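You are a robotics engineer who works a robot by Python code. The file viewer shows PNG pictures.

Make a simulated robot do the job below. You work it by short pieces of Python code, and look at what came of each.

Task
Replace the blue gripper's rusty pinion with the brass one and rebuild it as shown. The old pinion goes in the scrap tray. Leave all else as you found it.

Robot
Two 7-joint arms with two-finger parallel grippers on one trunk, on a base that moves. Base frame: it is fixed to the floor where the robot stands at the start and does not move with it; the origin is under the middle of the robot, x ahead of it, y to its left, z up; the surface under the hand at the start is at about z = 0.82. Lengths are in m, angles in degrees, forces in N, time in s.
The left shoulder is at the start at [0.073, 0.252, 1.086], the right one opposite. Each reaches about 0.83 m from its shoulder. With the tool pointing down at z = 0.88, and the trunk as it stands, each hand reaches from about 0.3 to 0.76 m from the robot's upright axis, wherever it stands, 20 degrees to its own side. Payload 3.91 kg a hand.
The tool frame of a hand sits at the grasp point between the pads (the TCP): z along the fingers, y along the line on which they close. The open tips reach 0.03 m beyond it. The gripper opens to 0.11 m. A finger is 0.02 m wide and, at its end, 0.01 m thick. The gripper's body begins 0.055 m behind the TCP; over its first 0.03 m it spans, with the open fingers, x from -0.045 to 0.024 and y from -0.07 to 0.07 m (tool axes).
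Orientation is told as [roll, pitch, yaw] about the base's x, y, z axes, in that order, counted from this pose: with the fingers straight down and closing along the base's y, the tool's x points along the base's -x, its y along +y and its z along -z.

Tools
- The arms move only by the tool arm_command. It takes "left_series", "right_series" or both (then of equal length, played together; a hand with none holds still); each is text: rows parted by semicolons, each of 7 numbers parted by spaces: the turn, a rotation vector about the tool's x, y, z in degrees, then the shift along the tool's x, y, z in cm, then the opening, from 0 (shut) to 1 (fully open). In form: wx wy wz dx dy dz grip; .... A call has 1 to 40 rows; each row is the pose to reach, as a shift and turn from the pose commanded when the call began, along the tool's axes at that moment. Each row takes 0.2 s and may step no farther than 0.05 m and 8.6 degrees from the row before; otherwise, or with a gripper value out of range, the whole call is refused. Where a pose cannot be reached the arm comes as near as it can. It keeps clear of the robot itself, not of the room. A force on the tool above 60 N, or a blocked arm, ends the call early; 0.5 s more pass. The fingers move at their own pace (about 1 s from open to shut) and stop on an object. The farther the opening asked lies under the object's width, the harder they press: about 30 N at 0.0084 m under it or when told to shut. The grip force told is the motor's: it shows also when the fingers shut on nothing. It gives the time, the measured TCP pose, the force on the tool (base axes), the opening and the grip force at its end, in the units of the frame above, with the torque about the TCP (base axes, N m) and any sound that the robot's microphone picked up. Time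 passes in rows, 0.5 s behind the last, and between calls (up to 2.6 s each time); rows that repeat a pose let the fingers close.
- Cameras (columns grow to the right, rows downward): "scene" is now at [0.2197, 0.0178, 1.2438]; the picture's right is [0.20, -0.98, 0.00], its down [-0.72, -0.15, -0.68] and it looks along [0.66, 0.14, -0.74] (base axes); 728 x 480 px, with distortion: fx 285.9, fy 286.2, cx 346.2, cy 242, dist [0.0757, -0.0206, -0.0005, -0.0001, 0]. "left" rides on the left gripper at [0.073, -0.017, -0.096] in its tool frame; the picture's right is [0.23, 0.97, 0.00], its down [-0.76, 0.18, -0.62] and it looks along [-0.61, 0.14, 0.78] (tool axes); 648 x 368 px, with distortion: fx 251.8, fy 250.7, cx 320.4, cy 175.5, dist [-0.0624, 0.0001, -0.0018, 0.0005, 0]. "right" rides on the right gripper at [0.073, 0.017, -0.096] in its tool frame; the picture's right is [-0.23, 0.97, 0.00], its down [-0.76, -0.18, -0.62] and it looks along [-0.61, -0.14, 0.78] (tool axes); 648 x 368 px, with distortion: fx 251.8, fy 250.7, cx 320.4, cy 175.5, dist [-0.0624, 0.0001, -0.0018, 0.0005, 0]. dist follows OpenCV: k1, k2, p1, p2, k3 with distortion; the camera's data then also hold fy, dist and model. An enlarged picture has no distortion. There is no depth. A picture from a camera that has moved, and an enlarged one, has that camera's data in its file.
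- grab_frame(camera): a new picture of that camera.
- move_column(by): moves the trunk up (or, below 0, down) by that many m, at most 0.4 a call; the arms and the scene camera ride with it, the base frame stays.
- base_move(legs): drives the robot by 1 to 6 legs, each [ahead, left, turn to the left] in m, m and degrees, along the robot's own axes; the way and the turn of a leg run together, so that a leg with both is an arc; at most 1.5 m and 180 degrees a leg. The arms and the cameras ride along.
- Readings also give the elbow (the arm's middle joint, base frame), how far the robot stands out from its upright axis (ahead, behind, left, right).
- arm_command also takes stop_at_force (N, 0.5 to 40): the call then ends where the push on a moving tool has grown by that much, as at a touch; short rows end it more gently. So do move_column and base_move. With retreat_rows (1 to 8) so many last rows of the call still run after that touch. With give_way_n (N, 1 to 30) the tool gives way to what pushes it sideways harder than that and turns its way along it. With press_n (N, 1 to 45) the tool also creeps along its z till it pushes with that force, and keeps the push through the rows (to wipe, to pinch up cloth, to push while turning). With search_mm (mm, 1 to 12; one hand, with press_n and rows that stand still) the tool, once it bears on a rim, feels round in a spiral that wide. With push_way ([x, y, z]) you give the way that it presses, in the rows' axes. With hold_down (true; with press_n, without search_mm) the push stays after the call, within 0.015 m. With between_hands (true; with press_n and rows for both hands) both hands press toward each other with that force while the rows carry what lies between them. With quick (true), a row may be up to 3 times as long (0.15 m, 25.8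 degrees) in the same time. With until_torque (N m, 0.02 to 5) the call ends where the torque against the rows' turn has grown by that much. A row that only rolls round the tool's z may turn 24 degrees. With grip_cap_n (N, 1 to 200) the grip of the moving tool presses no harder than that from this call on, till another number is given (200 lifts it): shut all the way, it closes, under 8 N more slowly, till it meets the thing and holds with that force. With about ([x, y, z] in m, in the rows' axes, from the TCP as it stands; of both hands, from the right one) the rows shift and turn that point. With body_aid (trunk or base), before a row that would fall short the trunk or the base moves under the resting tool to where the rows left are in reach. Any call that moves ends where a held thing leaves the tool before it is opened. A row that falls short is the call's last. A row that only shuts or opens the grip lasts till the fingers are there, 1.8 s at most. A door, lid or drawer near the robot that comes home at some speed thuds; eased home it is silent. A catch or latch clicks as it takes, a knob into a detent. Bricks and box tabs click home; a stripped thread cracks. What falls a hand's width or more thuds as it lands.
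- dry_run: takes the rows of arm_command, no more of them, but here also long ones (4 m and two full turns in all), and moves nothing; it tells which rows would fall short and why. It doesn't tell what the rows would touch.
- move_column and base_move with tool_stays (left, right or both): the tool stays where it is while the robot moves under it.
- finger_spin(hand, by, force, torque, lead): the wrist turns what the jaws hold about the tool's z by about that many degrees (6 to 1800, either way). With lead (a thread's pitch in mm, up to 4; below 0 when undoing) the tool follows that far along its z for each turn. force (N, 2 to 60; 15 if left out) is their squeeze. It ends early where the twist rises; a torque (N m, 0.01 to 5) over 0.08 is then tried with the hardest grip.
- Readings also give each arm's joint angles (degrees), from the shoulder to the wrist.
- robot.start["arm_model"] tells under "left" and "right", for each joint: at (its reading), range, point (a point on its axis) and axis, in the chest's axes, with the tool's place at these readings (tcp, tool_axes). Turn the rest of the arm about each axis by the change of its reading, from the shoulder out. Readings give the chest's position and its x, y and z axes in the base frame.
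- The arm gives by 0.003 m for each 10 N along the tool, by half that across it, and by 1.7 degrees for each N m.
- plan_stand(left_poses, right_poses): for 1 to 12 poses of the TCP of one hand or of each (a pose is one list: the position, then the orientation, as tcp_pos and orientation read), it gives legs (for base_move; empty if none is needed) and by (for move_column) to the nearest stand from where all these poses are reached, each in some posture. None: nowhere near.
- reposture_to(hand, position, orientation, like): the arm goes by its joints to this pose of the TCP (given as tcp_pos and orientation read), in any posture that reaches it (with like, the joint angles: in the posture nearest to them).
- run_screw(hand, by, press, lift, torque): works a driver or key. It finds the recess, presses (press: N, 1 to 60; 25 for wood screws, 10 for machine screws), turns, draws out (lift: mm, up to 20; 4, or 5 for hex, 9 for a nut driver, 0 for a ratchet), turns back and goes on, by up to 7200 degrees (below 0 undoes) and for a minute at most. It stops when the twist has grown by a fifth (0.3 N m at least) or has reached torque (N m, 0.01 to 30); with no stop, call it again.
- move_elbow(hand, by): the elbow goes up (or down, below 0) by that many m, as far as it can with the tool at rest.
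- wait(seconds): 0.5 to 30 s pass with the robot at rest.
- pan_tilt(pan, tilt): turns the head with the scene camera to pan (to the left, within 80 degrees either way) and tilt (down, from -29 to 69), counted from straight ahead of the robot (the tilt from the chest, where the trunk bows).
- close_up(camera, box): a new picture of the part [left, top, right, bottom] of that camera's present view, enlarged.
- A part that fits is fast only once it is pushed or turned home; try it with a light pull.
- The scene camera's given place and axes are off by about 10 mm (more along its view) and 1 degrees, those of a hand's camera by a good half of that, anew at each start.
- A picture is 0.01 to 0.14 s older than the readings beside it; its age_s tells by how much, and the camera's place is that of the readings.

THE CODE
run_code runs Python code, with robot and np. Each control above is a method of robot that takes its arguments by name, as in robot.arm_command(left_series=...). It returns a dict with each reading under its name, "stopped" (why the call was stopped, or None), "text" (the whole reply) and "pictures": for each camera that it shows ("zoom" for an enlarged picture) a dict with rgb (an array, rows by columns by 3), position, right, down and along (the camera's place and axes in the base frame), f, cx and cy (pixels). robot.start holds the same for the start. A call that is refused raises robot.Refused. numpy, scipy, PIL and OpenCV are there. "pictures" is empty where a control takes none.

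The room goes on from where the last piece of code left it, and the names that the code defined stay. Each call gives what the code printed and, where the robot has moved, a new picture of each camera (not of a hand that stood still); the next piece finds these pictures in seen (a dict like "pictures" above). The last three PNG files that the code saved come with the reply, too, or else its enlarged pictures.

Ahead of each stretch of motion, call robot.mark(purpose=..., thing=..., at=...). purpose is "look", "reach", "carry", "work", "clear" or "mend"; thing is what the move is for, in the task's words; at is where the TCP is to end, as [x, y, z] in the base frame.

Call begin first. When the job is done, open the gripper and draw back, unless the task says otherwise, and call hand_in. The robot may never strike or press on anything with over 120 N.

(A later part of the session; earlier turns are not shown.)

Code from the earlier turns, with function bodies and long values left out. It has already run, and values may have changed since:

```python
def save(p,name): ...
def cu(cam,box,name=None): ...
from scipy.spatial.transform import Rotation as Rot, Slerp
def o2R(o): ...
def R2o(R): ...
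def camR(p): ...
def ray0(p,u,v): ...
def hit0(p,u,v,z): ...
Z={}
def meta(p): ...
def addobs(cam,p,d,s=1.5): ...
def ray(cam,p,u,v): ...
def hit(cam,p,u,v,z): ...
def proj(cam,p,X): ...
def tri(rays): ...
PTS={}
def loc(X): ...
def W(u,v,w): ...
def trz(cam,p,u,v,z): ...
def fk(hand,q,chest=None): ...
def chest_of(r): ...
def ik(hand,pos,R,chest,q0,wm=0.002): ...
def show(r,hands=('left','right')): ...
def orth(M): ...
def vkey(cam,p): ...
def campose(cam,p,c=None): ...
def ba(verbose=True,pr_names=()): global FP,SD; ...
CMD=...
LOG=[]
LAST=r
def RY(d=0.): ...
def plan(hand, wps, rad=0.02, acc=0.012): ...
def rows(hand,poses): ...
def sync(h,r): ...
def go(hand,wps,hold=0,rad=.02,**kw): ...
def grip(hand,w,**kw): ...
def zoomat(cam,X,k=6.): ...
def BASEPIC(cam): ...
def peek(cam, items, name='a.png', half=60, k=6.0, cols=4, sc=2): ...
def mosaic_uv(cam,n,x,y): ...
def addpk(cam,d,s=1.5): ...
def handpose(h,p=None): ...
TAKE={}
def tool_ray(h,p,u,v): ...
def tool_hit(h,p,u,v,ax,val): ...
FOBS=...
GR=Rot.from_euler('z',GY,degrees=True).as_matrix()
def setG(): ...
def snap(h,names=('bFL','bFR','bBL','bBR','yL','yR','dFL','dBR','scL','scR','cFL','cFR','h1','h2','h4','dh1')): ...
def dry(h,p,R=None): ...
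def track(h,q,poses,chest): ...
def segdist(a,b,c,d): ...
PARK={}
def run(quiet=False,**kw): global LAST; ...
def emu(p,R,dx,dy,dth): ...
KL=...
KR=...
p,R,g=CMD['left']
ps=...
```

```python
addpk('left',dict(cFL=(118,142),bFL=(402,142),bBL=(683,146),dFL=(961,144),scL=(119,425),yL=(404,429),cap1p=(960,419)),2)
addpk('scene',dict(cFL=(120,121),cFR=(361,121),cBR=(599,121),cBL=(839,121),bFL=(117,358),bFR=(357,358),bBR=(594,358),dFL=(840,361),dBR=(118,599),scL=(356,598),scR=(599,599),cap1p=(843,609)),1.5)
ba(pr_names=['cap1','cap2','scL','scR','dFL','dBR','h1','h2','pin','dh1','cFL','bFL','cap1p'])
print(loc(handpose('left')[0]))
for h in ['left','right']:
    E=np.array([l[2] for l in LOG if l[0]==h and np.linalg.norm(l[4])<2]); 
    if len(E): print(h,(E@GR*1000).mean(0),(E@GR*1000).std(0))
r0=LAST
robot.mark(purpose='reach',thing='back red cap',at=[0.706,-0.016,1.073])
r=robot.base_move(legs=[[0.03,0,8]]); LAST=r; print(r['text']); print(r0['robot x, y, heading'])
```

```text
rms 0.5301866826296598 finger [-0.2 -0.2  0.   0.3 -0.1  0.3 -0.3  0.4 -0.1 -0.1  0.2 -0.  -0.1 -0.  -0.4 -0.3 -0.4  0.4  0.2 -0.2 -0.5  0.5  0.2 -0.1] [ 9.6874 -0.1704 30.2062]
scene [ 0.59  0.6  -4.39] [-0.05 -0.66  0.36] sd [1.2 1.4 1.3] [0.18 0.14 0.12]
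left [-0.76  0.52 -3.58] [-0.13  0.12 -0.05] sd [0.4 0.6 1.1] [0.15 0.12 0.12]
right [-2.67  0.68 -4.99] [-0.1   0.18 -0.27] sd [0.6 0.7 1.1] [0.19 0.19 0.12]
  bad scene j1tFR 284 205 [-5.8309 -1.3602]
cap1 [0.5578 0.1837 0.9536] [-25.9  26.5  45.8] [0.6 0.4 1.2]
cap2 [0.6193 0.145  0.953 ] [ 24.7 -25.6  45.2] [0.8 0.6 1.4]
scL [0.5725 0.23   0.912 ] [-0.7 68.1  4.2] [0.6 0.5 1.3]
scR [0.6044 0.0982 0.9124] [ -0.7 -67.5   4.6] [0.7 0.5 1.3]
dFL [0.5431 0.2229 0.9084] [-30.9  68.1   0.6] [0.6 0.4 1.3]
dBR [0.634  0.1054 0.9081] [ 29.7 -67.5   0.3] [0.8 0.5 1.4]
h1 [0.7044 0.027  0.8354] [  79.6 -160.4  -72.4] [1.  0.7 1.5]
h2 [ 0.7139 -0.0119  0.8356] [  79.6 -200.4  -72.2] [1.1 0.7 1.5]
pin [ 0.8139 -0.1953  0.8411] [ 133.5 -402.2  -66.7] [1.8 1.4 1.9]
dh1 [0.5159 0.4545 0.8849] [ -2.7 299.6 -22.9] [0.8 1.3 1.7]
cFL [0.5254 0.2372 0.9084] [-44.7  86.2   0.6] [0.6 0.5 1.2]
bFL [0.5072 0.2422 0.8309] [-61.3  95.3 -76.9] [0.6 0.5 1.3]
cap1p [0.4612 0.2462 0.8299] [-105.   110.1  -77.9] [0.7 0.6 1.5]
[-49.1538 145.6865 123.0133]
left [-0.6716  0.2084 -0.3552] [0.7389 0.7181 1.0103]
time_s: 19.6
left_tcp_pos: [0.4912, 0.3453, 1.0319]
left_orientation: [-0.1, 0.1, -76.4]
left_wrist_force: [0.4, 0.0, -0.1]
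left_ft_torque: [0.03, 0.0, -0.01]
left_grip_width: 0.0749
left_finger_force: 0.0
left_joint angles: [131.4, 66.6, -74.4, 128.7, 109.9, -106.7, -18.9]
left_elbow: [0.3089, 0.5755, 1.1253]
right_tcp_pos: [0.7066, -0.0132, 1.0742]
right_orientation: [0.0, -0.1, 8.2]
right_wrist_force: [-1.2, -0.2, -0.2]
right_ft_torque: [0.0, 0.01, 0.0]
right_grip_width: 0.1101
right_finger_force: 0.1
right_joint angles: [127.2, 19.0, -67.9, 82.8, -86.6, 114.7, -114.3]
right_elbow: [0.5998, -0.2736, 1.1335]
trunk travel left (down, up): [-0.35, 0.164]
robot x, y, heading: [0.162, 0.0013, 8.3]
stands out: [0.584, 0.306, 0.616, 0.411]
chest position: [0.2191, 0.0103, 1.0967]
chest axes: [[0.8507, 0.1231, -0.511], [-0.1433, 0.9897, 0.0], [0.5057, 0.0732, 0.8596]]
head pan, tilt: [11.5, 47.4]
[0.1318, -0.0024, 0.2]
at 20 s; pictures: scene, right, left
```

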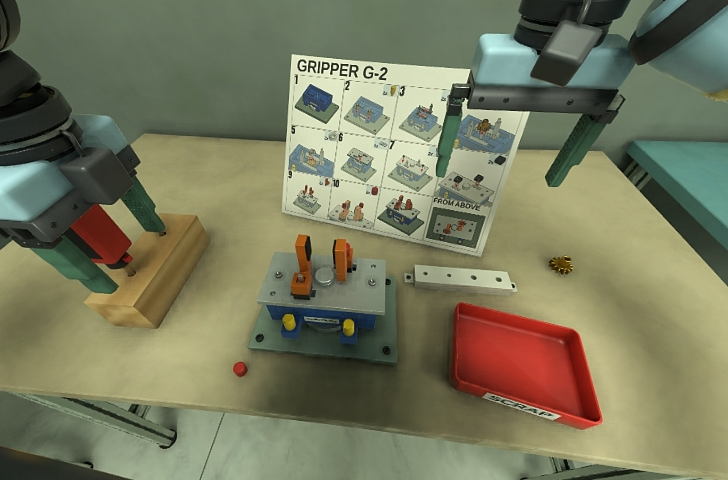

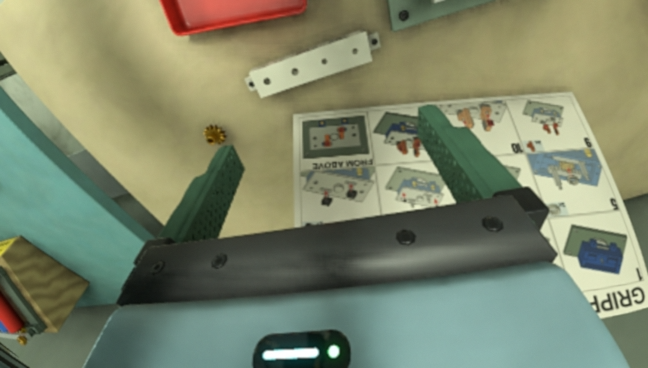

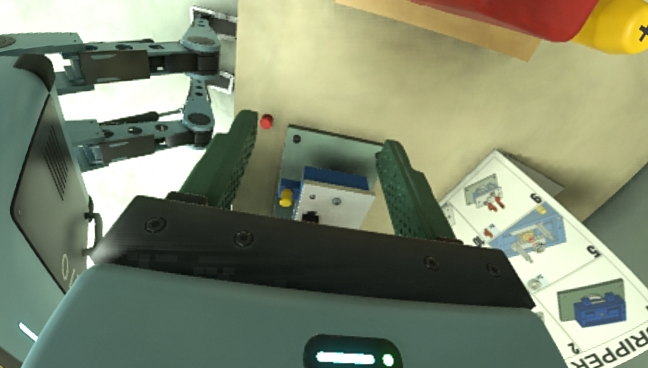

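```python
c=[PTS[n] for n in ['cFL','cFR','cBR','cBL']]; G0=np.mean(c,0); v=(c[0]+c[3]-c[1]-c[2]); GY=float(np.degrees(np.arctan2(-v[0],v[1]))); GR=Rot.from_euler('z',GY,degrees=True).as_matrix(); print(G0,GY)
b0=np.array([.1315,-.0024,0]); b1=np.array([.162,.0013,0]); Rz=Rot.from_euler('z',8.07,degrees=True).as_matrix()
for h,bias in [('left',np.array([-.0007,0,-.0003])),('right',np.zeros(3))]:
    a=b1+Rz@(CMD[h][0]+bias-b0); t=np.array(LAST[h+'_tcp_pos']); cpos=handpose(h)[0]
    print(h,a,t,cpos,R2o(Rz@CMD[h][1]),LAST[h+'_orientation'],R2o(handpose(h)[1]))
    CMD[h][0]=(a+t+cpos)/3; CMD[h][1]=Rz@CMD[h][1]
LOG.clear()
robot.mark(purpose='reach',thing='back red cap',at=list(W(25,-26,67)))
r=go('right',[(W(25,-26,128),RY(),.034,.03)])
peek('right',['cFL','cFR','cBL','cBR','scL','scR','dFL','dBR','bFL','bFR','bBR','yL','yR','h1','h2','cap1p'],half=70,k=5)
```

```text
[0.5884 0.1639 0.9084] 13.767948105784495
left [0.491  0.3464 1.0325] [0.4912 0.3453 1.0319] [0.4918 0.3446 1.0313] [  0.     0.   -76.28] [-0.1, 0.1, -76.4] [ -0.1115  -0.1963 -76.3353]
right [ 0.7061 -0.0122  1.0735] [ 0.7066 -0.0132  1.0742] [ 0.7061 -0.0148  1.0725] [0.   0.   8.17] [0.0, -0.1, 8.2] [ 0.0082 -0.0524  8.2438]
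right n 9 cmd [ 25. -26. 128.] err [-0.9  0.5  1.5] [0.  0.2 0. ] F [-0.1  0.  -0.3] T [-0.01  0.   -0.01] w 0.0334 0.0 elbow [0.5858, -0.1583, 1.1694]
at 22 s; pictures: scene, right, a.png
```

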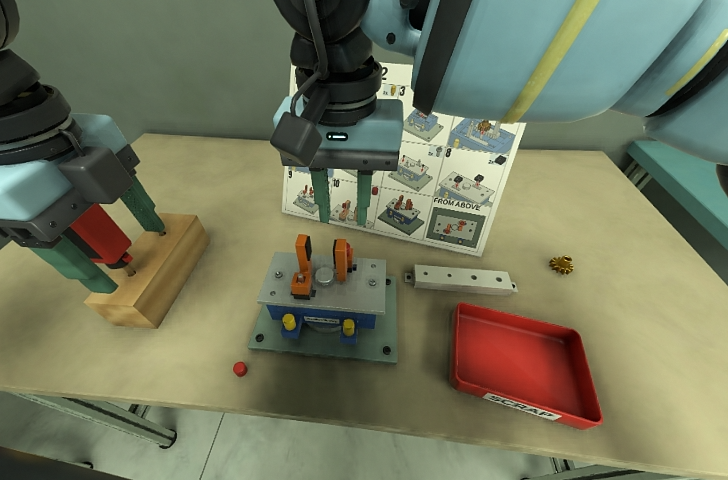

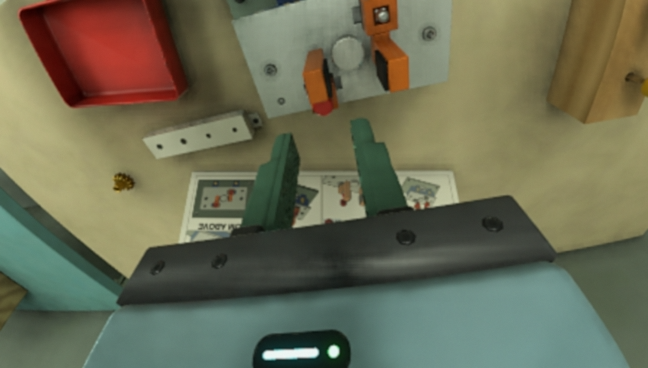

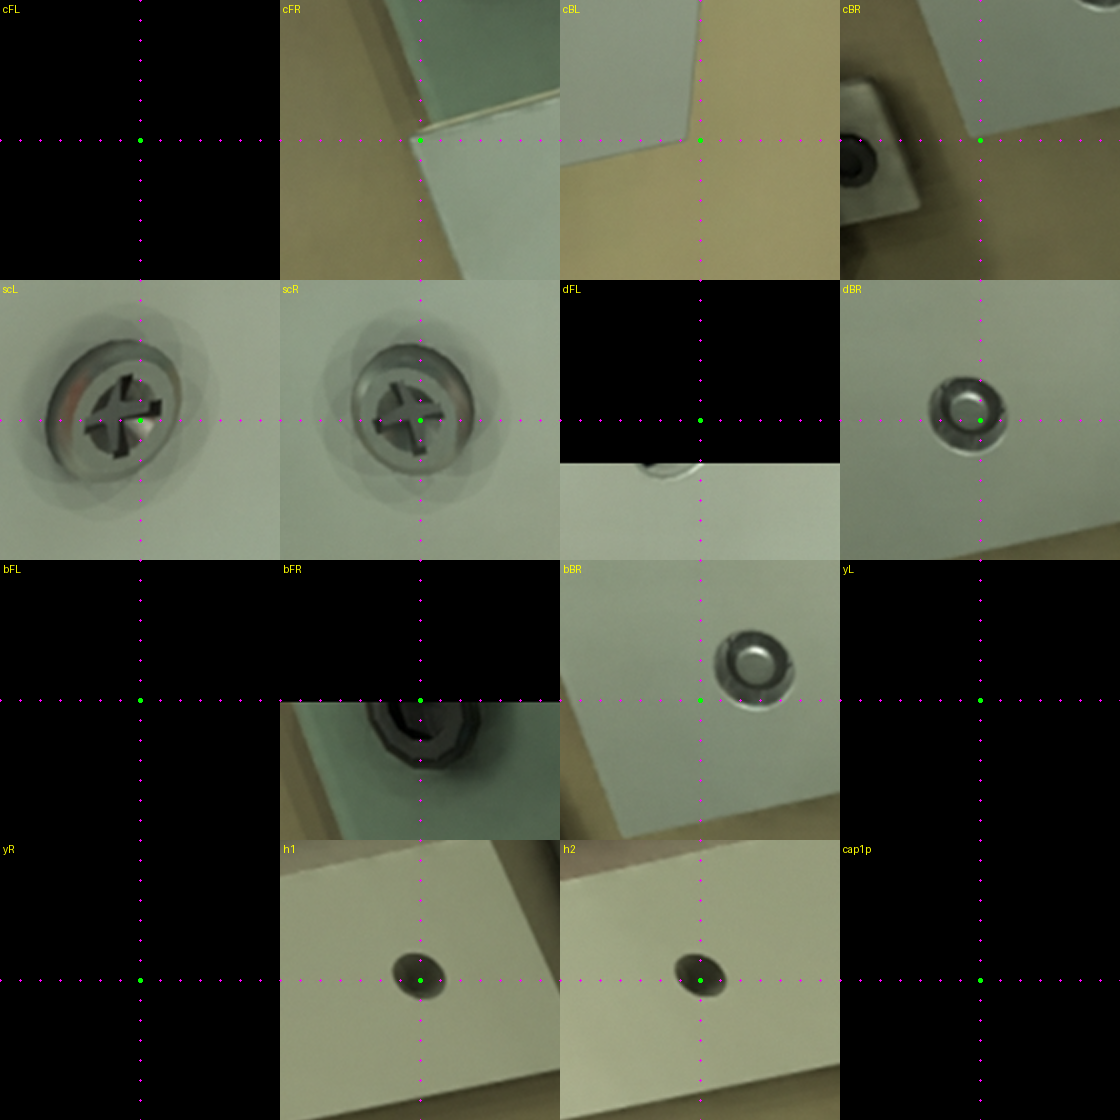

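```python
addpk('right',dict(cFR=(410,137),cBL=(687,139),cBR=(970,137),scL=(122,416),scR=(409,419),dBR=(968,416),h1=(418,976),h2=(700,975)),2)
peek('right',['h3','h4','pin','dh2','wBR','shR','barBR','cap2'],half=70,k=5)
Z['r13']=cu('right',[250,90,390,170],'b.png')
peek('scene',['cFL','cFR','cBR','cBL','bFL','bFR','bBR','dFL','dBR','scL','scR','cap1p','h1','h2','h4','pin'],name='c.png')
```

```text
at 22 s; pictures: a.png, b.png, c.png
```

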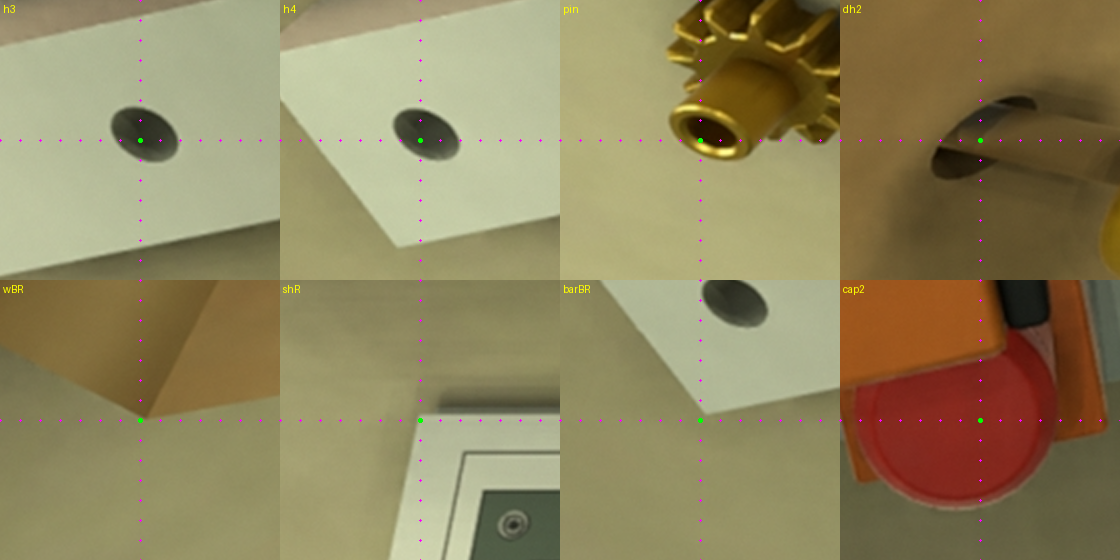

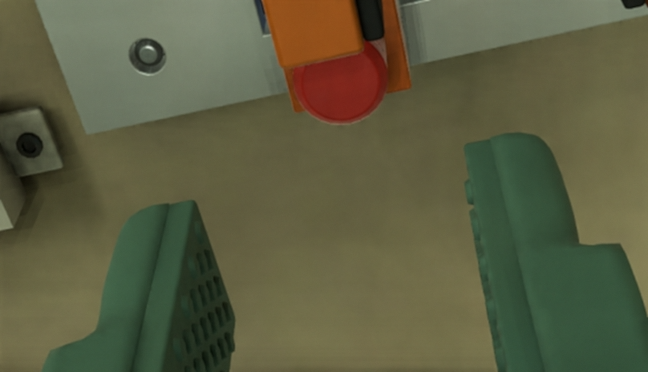

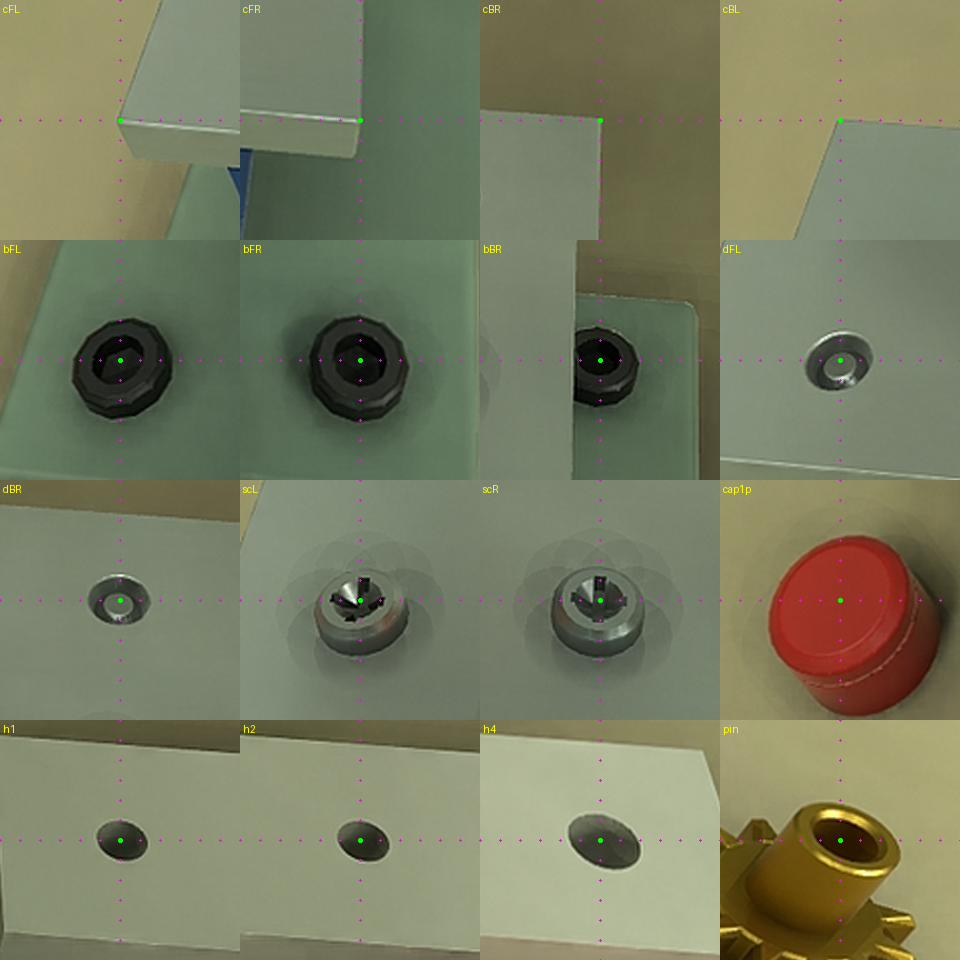

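```python
addpk('right',dict(h3=(144,134),h4=(426,134),pin=(709,131),dh2=(984,138),wBR=(146,419),shR=(420,414),barBR=(707,415)),2)
addpk('scene',dict(cFL=(118,121),cFR=(360,121),cBR=(601,119),cBL=(838,120),bFL=(118,359),bFR=(358,360),dFL=(839,360),dBR=(119,599),scL=(357,599),scR=(599,599),cap1p=(839,599),h1=(122,840),h2=(363,841),h4=(604,842),pin=(846,837)),1.5)
FOBS+=[('right',meta(Z['r13']),1,-1,.0334+.002,194,199),('right',meta(Z['r13']),1,1,.0334+.002,465,143)]
ba(pr_names=['scL','scR','dFL','dBR','h1','h2','pin','dh1','cFL','bFL','cap1p'])
print(loc(handpose('right')[0]),R2o(handpose('right')[1]))
p,u,v=mosaic_uv('right','cap2',955,418); print('cap2',loc(hit('right',p,u,v,G0[2]+.045)))
print(tool_hit('right',Z['r13'],194,199,0,.0096),tool_hit('right',Z['r13'],465,143,0,.0096))
```

```text
rms 0.5099500054936635 finger [-0.2  0.   0.1  0.5  0.1  0.3 -0.1  0.4 -0.  -0.2  0.3 -0.2 -0.4 -0.  -0.6 -0.3 -0.3  0.4  0.4 -0.2 -0.4  0.5  0.4 -0.1 -0.5  0.  -0.   0. ] [ 9.689  -0.1302 30.208 ]
scene [ 1.39  1.23 -4.27] [-0.04 -0.71  0.43] sd [1.  1.3 1.2] [0.16 0.12 0.1 ]
left [-0.96  0.43 -3.59] [-0.15  0.15  0.02] sd [0.4 0.6 1. ] [0.14 0.11 0.1 ]
right [-1.87  0.89 -5.28] [-0.04 -0.07 -0.33] sd [0.4 0.6 1.1] [0.17 0.13 0.1 ]
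  bad scene j1tFR 284 205 [-5.9039 -1.389 ]
scL [0.5725 0.2297 0.9115] [ 0.2 67.6  3.1] [0.6 0.4 1.2]
scR [0.6044 0.0978 0.9118] [ -0.2 -68.1   3.4] [0.6 0.4 1.2]
dFL [0.5431 0.2226 0.9079] [-30.   67.7  -0.5] [0.5 0.4 1.2]
dBR [0.6339 0.1049 0.9077] [ 30.2 -68.1  -0.7] [0.7 0.4 1.3]
h1 [0.7044 0.0264 0.8346] [  80.  -161.2  -73.8] [0.9 0.6 1.4]
h2 [ 0.7139 -0.0126  0.8347] [  79.9 -201.3  -73.7] [1.  0.7 1.4]
pin [ 0.8141 -0.1964  0.8399] [ 133.5 -403.7  -68.4] [1.5 1.2 1.6]
dh1 [0.516  0.4546 0.8847] [ -1.1 299.5 -23.7] [0.8 1.3 1.6]
cFL [0.5254 0.237  0.9078] [-43.7  86.   -0.6] [0.5 0.4 1.2]
bFL [0.5071 0.242  0.8304] [-60.3  95.2 -78. ] [0.6 0.5 1.3]
cap1p [0.4612 0.2461 0.8293] [-103.9  110.   -79.1] [0.6 0.6 1.4]
[ 23.8367 -26.1498 128.2156] [-0.0629  0.0997 13.7653]
cap2 [ 25.1445 -26.7343  45.    ]
[  9.6    -17.3543  30.2825] [ 9.6    17.5985 30.423 ]
at 22 s; pictures: none, as the robot has not moved
```

```python
r=go('right',[(W(26.2,-26.4,65.7),None,.030,.02)])
r=grip('right',0.)
TAKE['cap2']=snap('right')
save(TAKE['cap2']['grip'],'a.png')
zoom=zoomat('scene',W(25,-26,40)); save(zoom,'b.png')
```

```text
right n 5 cmd [ 26.2 -26.4  65.7] err [-0.8 -0.3  0.6] [ 0.  -0.1  0. ] F [-0.6  0.5 -0.4] T [-0.02 -0.03 -0.02] w 0.0306 0.1 elbow [0.5926, -0.1596, 1.1397]
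right n 1 cmd [ 26.2 -26.4  65.7] err [-0.8 -0.3  0.6] [-0.1 -0.1  0. ] F [-0.5  1.5 -0.9] T [-0.01 -0.02 -0.01] w 0.0152 30.3 elbow [0.5926, -0.1596, 1.1397]
at 24 s; pictures: scene, right, a.png, b.png
```

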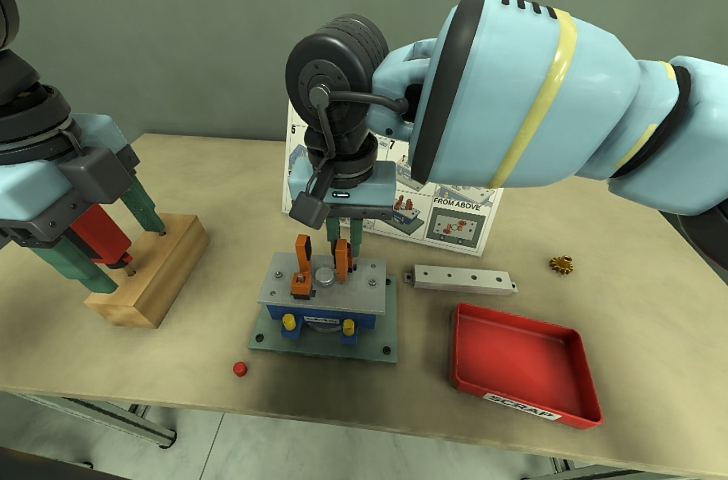

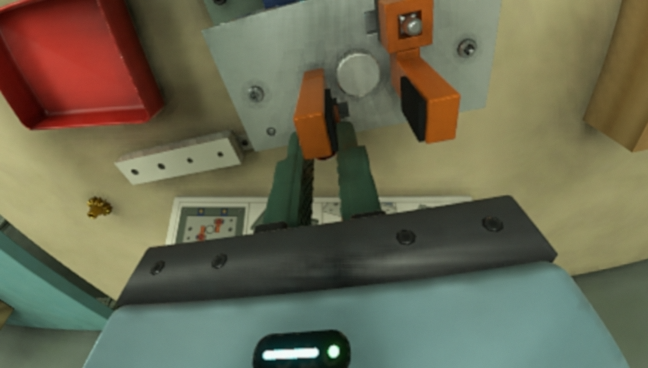

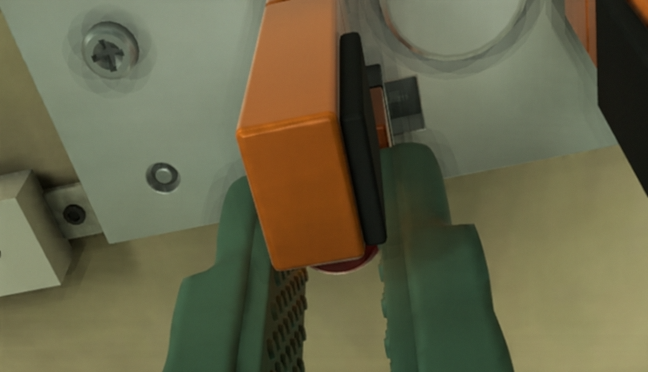

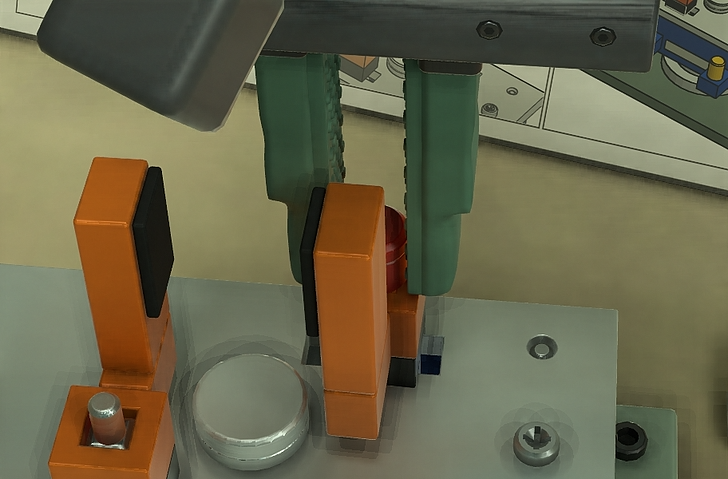

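```python
robot.mark(purpose='work',thing='back red cap',at=list(W(26.2,-26.4,95)))
r=go('right',[(W(26.2,-26.4,80),None,None,.003),(W(26.2,-26.4,95),None,None,.01)])
Z['r14']=cu('right',[230,80,410,190],'a.png')
if r['stopped'] is None and r['right_grip_width']>.013 and abs(r['right_wrist_force'][2])<3:
    robot.mark(purpose='carry',thing='back red cap',at=list(W(-112,-130,-56)))
    r=go('right',[(W(26,-80,100),None,None,.03),(W(-112,-130,60),None,None,.035),(W(-112,-130,-50),None,None,.03)],rad=.04)
    r=go('right',[(W(-112,-130,-61),None,None,.002)],stop_at_force=2.0)
    PARK['cap2']=snap('right',()); save(PARK['cap2']['grip'],'b.png')
```

```text
right n 7 cmd [ 26.2 -26.4  95. ] err [0.4 1.3 0.3] [ 0.  -0.1  0. ] F [-0.2 -0.4 -0.5] T [-0.01 -0.04  0.  ] w 0.0152 30.0 elbow [0.587, -0.1604, 1.1525]
  >> ['heard: pop']
right n 13 cmd [-112. -130.  -50.] err [ 1.5 -0.1 -0.3] [ 0.  -0.2  0. ] F [ 0.5 -0.   0.1] T [-0.01 -0.01  0.01] w 0.0152 30.0 elbow [0.6003, -0.2809, 1.0764]
right n 6 cmd [-112.  -130.   -56.8] err [0.5 0.3 0.2] [ 0.  -0.1  0. ] F [-0.3  1.   0.6] T [-0.01 -0.01  0.  ] w 0.0152 30.0 elbow [0.6018, -0.2829, 1.0738]
  >> ["stopped in row 6 (right hand): the force on the tool changed by as much as was asked; the commanded pose now lies on the row's line, as far along as the tool got"]
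at 31 s; pictures: scene, right, a.png, b.png
```

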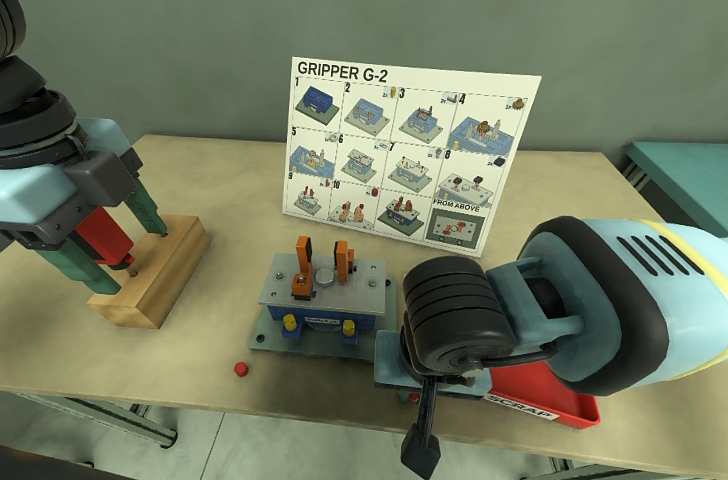

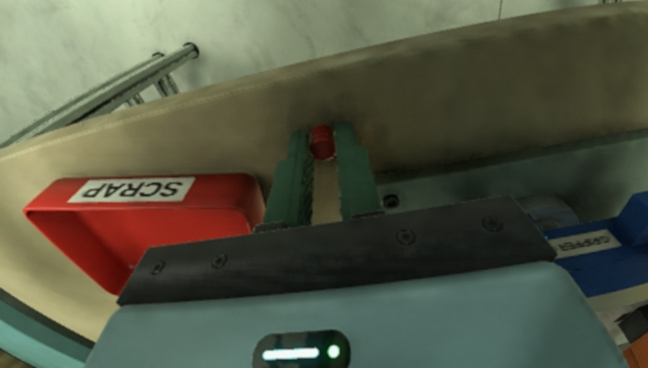

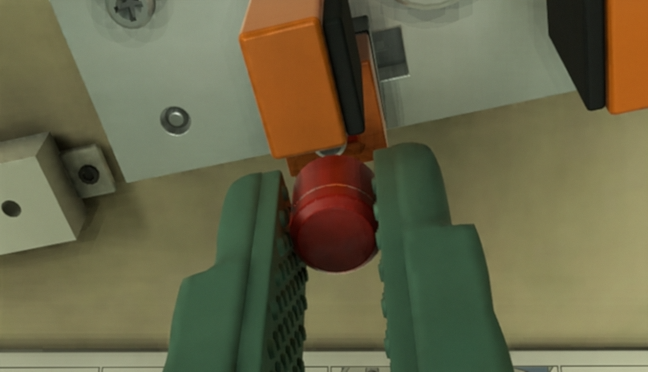

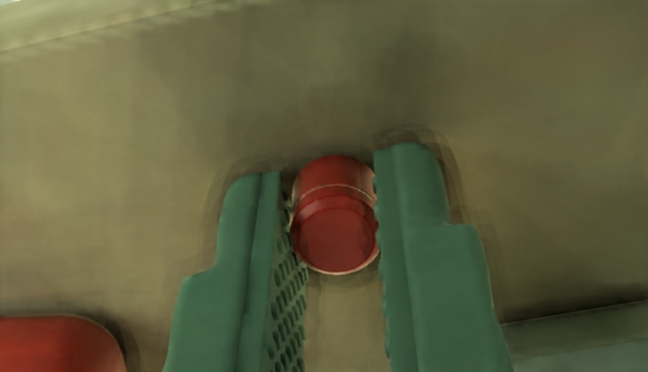

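```python
def release_then(h,w,wps,rad=.03,n=2,**kw):
    p,R,g=CMD[h]; CMD[h][2]=w/.11
    return run(**{h:[(p,R,w/.11)]*n+plan(h,wps,rad)},**kw)
robot.mark(purpose='reach',thing='back orange jaw',at=list(W(26.0,-26.5,48)))
r=release_then('right',.028,[(W(-112,-130,70),None,None,.03),(W(26,-95,100),None,.036,.035),(W(26,-26.5,95),None,None,.025),(W(26,-26.5,48),None,None,.015)],rad=.025)
zoom=zoomat('scene',W(25,-26,30)); save(zoom,'b.png'); cu('right',[230,80,410,190],'a.png');
```

```text
right n 19 cmd [ 26.  -26.5  48. ] err [ 0.2  0.6 -0.2] [0.  0.  0.1] F [-0.4 -0.1  1. ] T [0.02 0.01 0.02] w 0.0361 0.1 elbow [0.594, -0.1621, 1.1305]
at 35 s; pictures: scene, right, b.png, a.png
```

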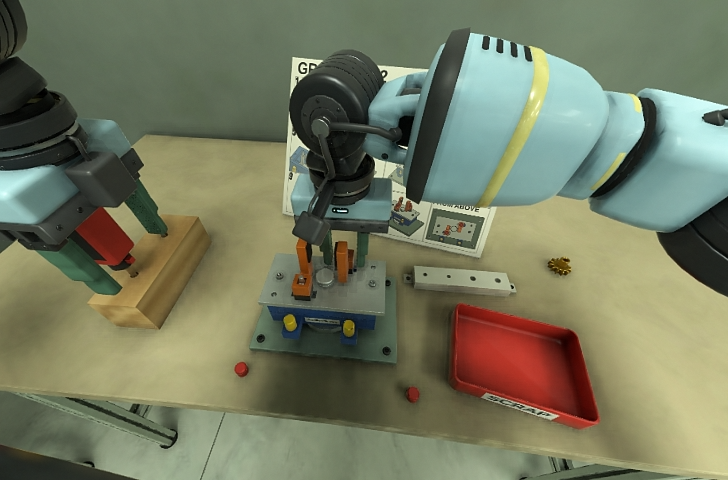

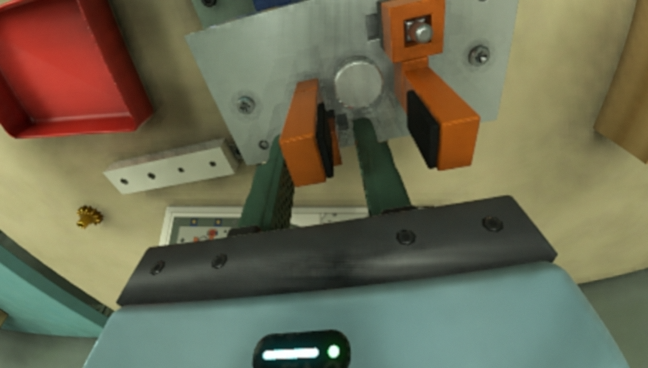

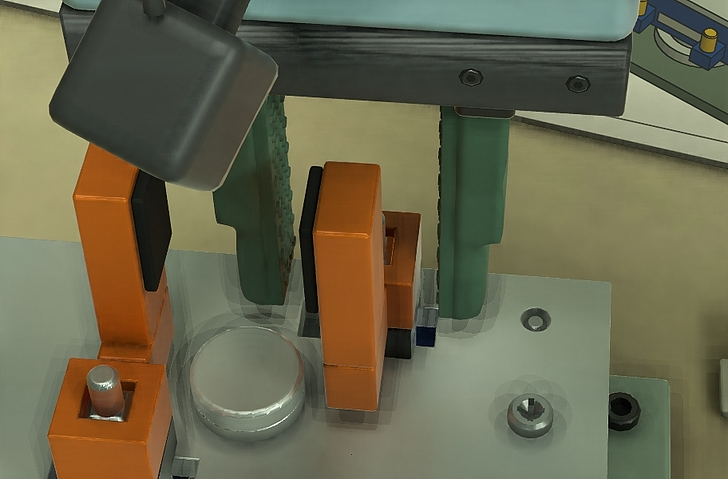

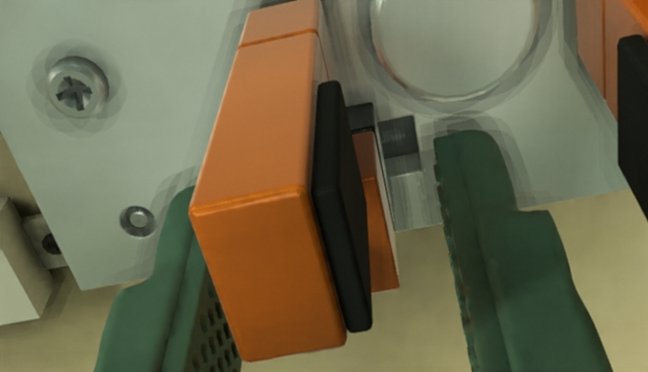

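```python
r=grip('right',0.)
TAKE['jaw2']=snap('right'); save(TAKE['jaw2']['grip'],'a.png')
robot.mark(purpose='carry',thing='back orange jaw',at=list(W(-103,-82,-56)))
r=go('right',[(W(26,-26.5,60),None,None,.004),(W(26,-26.5,90),None,None,.01)])
Z['r15']=cu('right',[230,80,410,190],'b.png'); Z['s15']=zoomat('scene',W(10,-16,40)); save(Z['s15'],'c.png')
```

```text
right n 1 cmd [ 26.  -26.5  48. ] err [ 0.3  0.5 -0.3] [0.  0.  0.1] F [-1.3 -0.9 -0.3] T [ 0.   -0.04  0.03] w 0.0214 29.9 elbow [0.594, -0.1621, 1.1305]
right n 7 cmd [ 26.  -26.5  90. ] err [-0.4  1.1  0.5] [0.  0.  0.1] F [ 0.9  0.2 -0.5] T [-0.   -0.01  0.01] w 0.0214 30.4 elbow [0.5944, -0.1596, 1.1509]
at 37 s; pictures: scene, right, a.png, b.png, c.png
```

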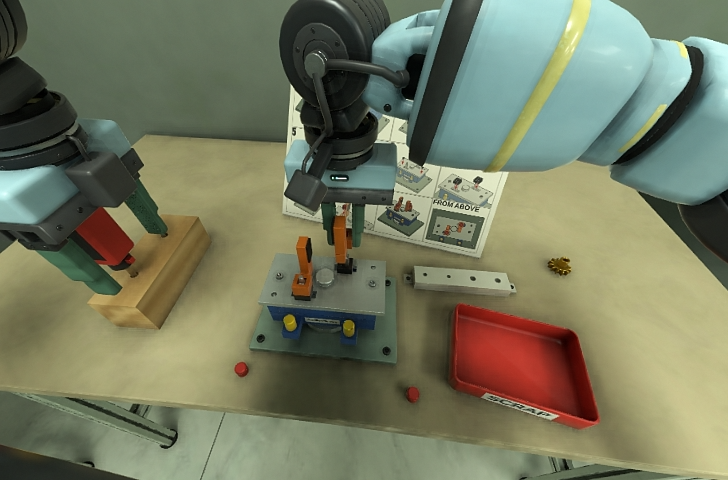

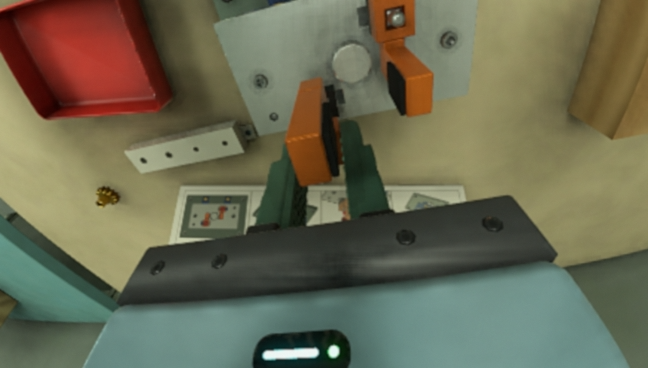

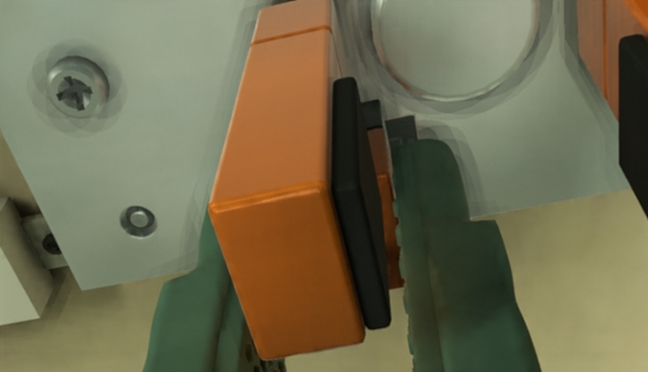

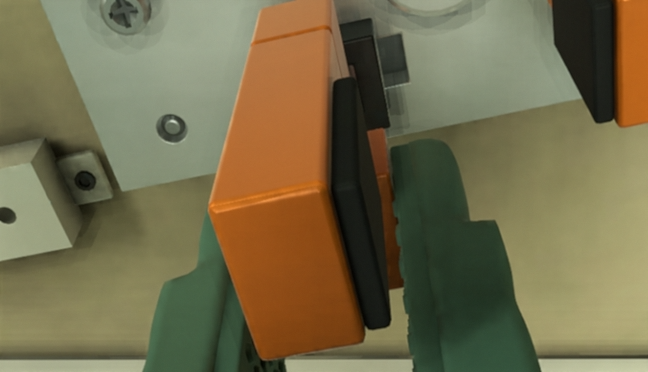

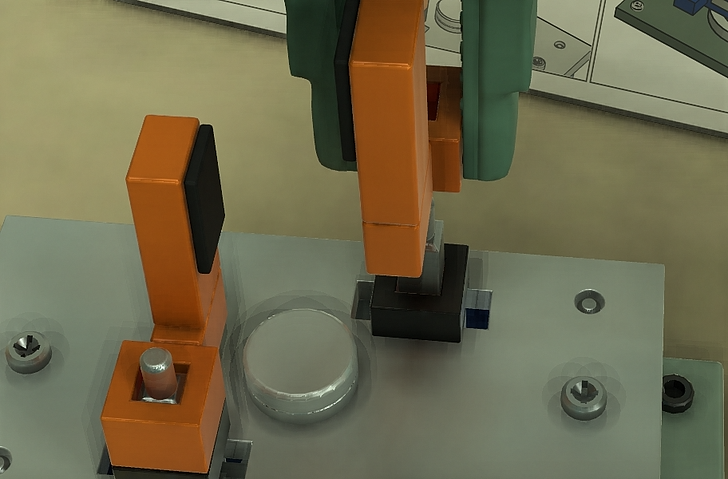

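```python
r=go('right',[(W(20,-60,95),None,None,.025),(W(-103,-82,60),None,None,.035),(W(-103,-82,-50),None,None,.025)],rad=.04)
r=go('right',[(W(-103,-82,-61),None,None,.002)],stop_at_force=2.0)
PARK['jaw2']=snap('right',()); save(PARK['jaw2']['grip'],'a.png')
if r['stopped'] and loc(CMD['right'][0])[2]<-54.5:
    robot.mark(purpose='reach',thing='front orange jaw',at=list(W(-24,26,48)))
    r=release_then('right',.032,[(W(-103,-82,50),None,None,.03),(W(-45,10,100),None,.036,.035),(W(-24,26,90),None,None,.02),(W(-24,26,48),None,None,.015)],rad=.025)
    cu('right',[230,60,410,170],'b.png'); save(zoomat('scene',W(-103,-82,-70),4),'c.png')
```

```text
right n 12 cmd [-103.  -82.  -50.] err [0.6 0.4 0.1] [0.  0.  0.1] F [-0.7  0.5  0.2] T [-0.02  0.    0.  ] w 0.0214 29.8 elbow [0.602, -0.2311, 1.0814]
right n 6 cmd [-103.  -82.  -57.] err [0.1 2.7 0.3] [0.  0.  0.1] F [-0.2  0.1  1. ] T [-0.01  0.01  0.02] w 0.0214 30.5 elbow [0.6075, -0.2285, 1.0768]
  >> ["stopped in row 6 (right hand): the force on the tool changed by as much as was asked; the commanded pose now lies on the row's line, as far along as the tool got"]
right n 16 cmd [-24.  26.  48.] err [-1.3  2.   2. ] [ 0.1 -0.1  0.1] F [ 0.7 -0.2  0. ] T [-0.03 -0.01  0.  ] w 0.0361 0.0 elbow [0.5833, -0.1214, 1.1329]
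at 46 s; pictures: scene, right, a.png, b.png, c.png
```

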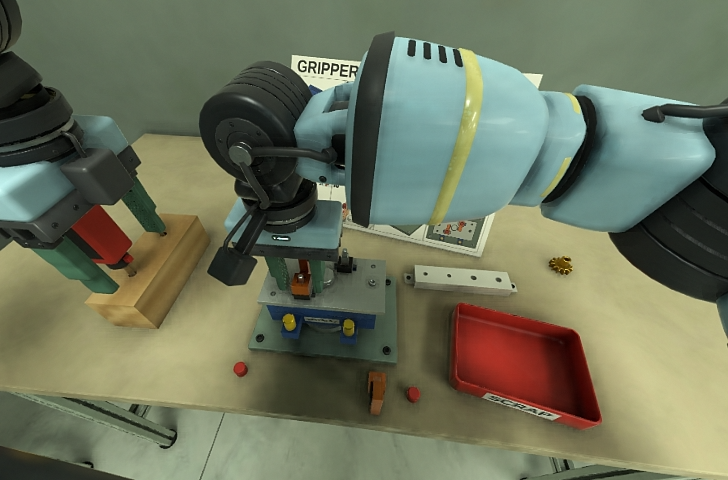

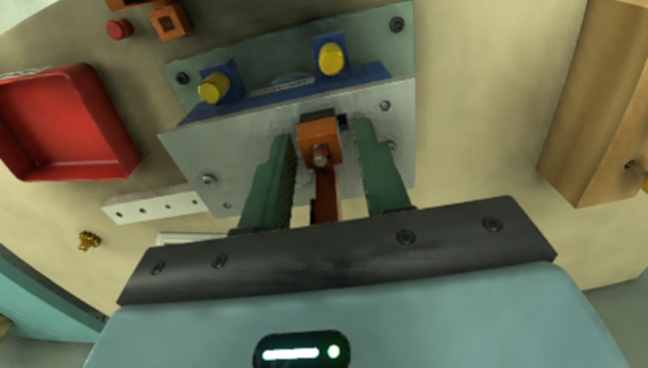

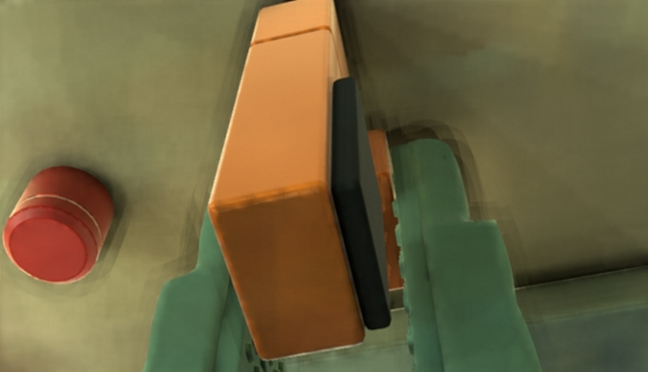

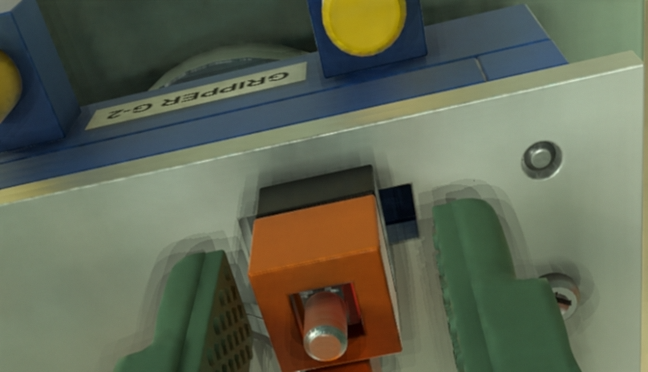

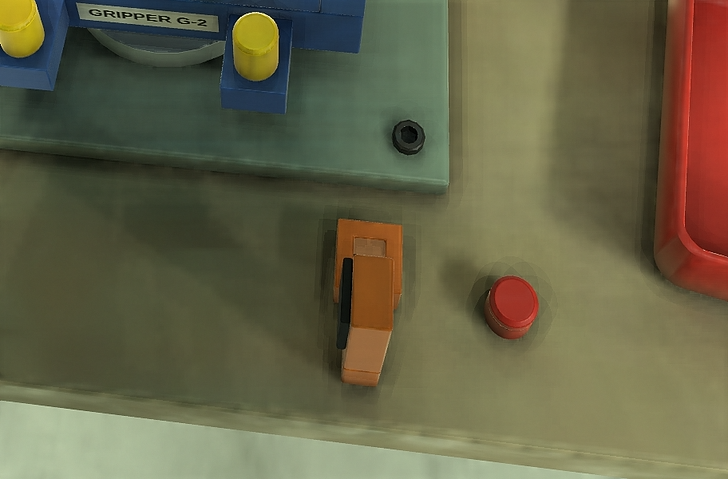

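```python
p=cu('right',[250,100,390,180],'a.png'); Z['r16']=p
p0=cu('right',[230,60,410,170]); 
for uv in [(249,275),(383,250),(401,353)]: print(tool_hit('right',p0,*uv,2,.018))
print(tool_hit('right',p0,326,345,2,.008))
peek('right',['cFL','cFR','dFL','scR','dBR','bFL','bFR','h2'],name='b.png',half=70,k=5)
```

```text
[ 10.263  -12.7177  18.    ]
[ 9.964   9.6117 18.    ]
[-10.8689   9.0022  18.    ]
[ 0.6496 -1.8805  8.    ]
at 46 s; pictures: a.png, b.png
```

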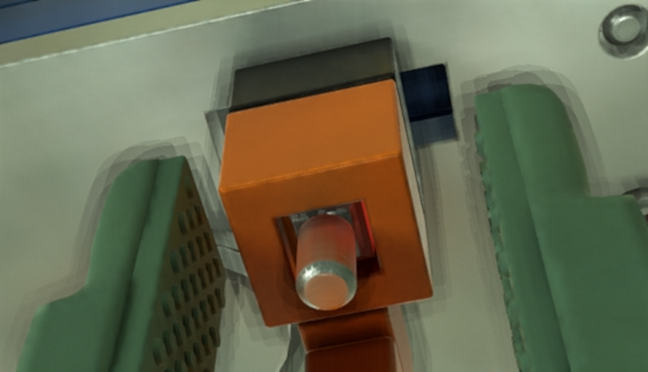

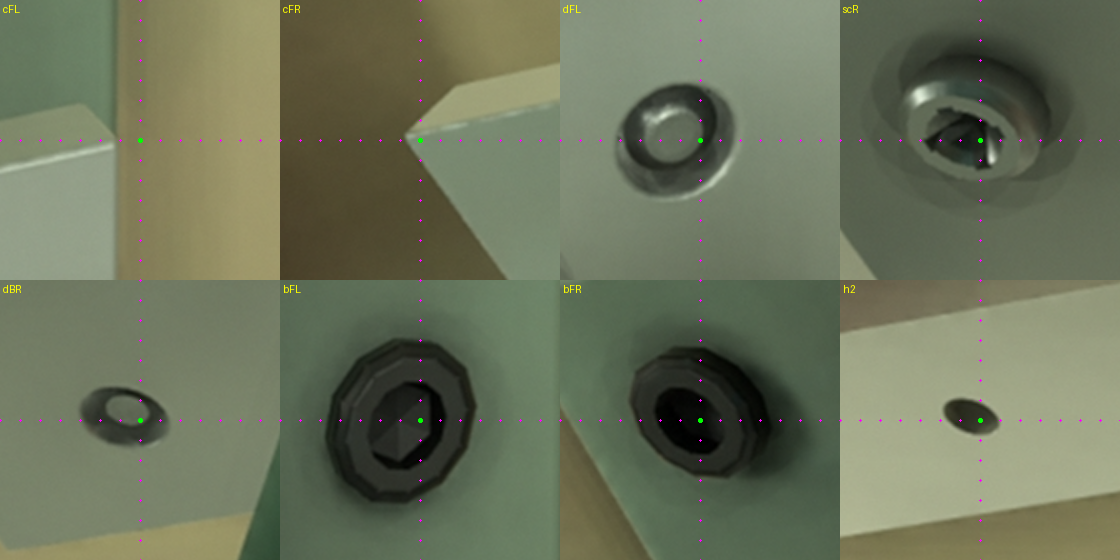

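```python
addpk('right',dict(cFL=(116,144),cFR=(405,135),dFL=(676,142),scR=(960,139),dBR=(124,417),bFL=(407,426),bFR=(690,420),h2=(971,416)),2)
ba(False); print(loc(handpose('right')[0]),R2o(handpose('right')[1]))
p2=W(-24,25.2,48); R=CMD['right'][1]
r=run(right=[(p2,R,CMD['right'][2]),(p2,R,0)])
TAKE['jaw1']=snap('right'); save(TAKE['jaw1']['grip'],'a.png')
robot.mark(purpose='carry',thing='front orange jaw',at=list(W(-125,58,-56)))
r=go('right',[(W(-24,25.2,60),None,None,.004),(W(-24,25.2,90),None,None,.01)])
Z['r17']=cu('right',[230,80,410,190],'b.png'); Z['s17']=zoomat('scene',W(0,0,30)); save(Z['s17'],'c.png')
```

```text
[-24.5447  26.9039  46.8507] [ 0.0392 -0.0906 13.7948]
right n 2 cmd [-24.   25.2  48. ] err [-0.   1.7  0.5] [ 0.1 -0.1  0. ] F [ 0.  -0.2  0.1] T [-0.02 -0.06  0.  ] w 0.021 30.0 elbow [0.5823, -0.1237, 1.1343]
right n 7 cmd [-24.   25.2  90. ] err [0.7 0.4 0.2] [ 0.1 -0.1  0. ] F [-0.1 -0.6 -1. ] T [-0.01  0.01 -0.01] w 0.021 30.4 elbow [0.5801, -0.1236, 1.1529]
at 48 s; pictures: scene, right, a.png, b.png, c.png
```

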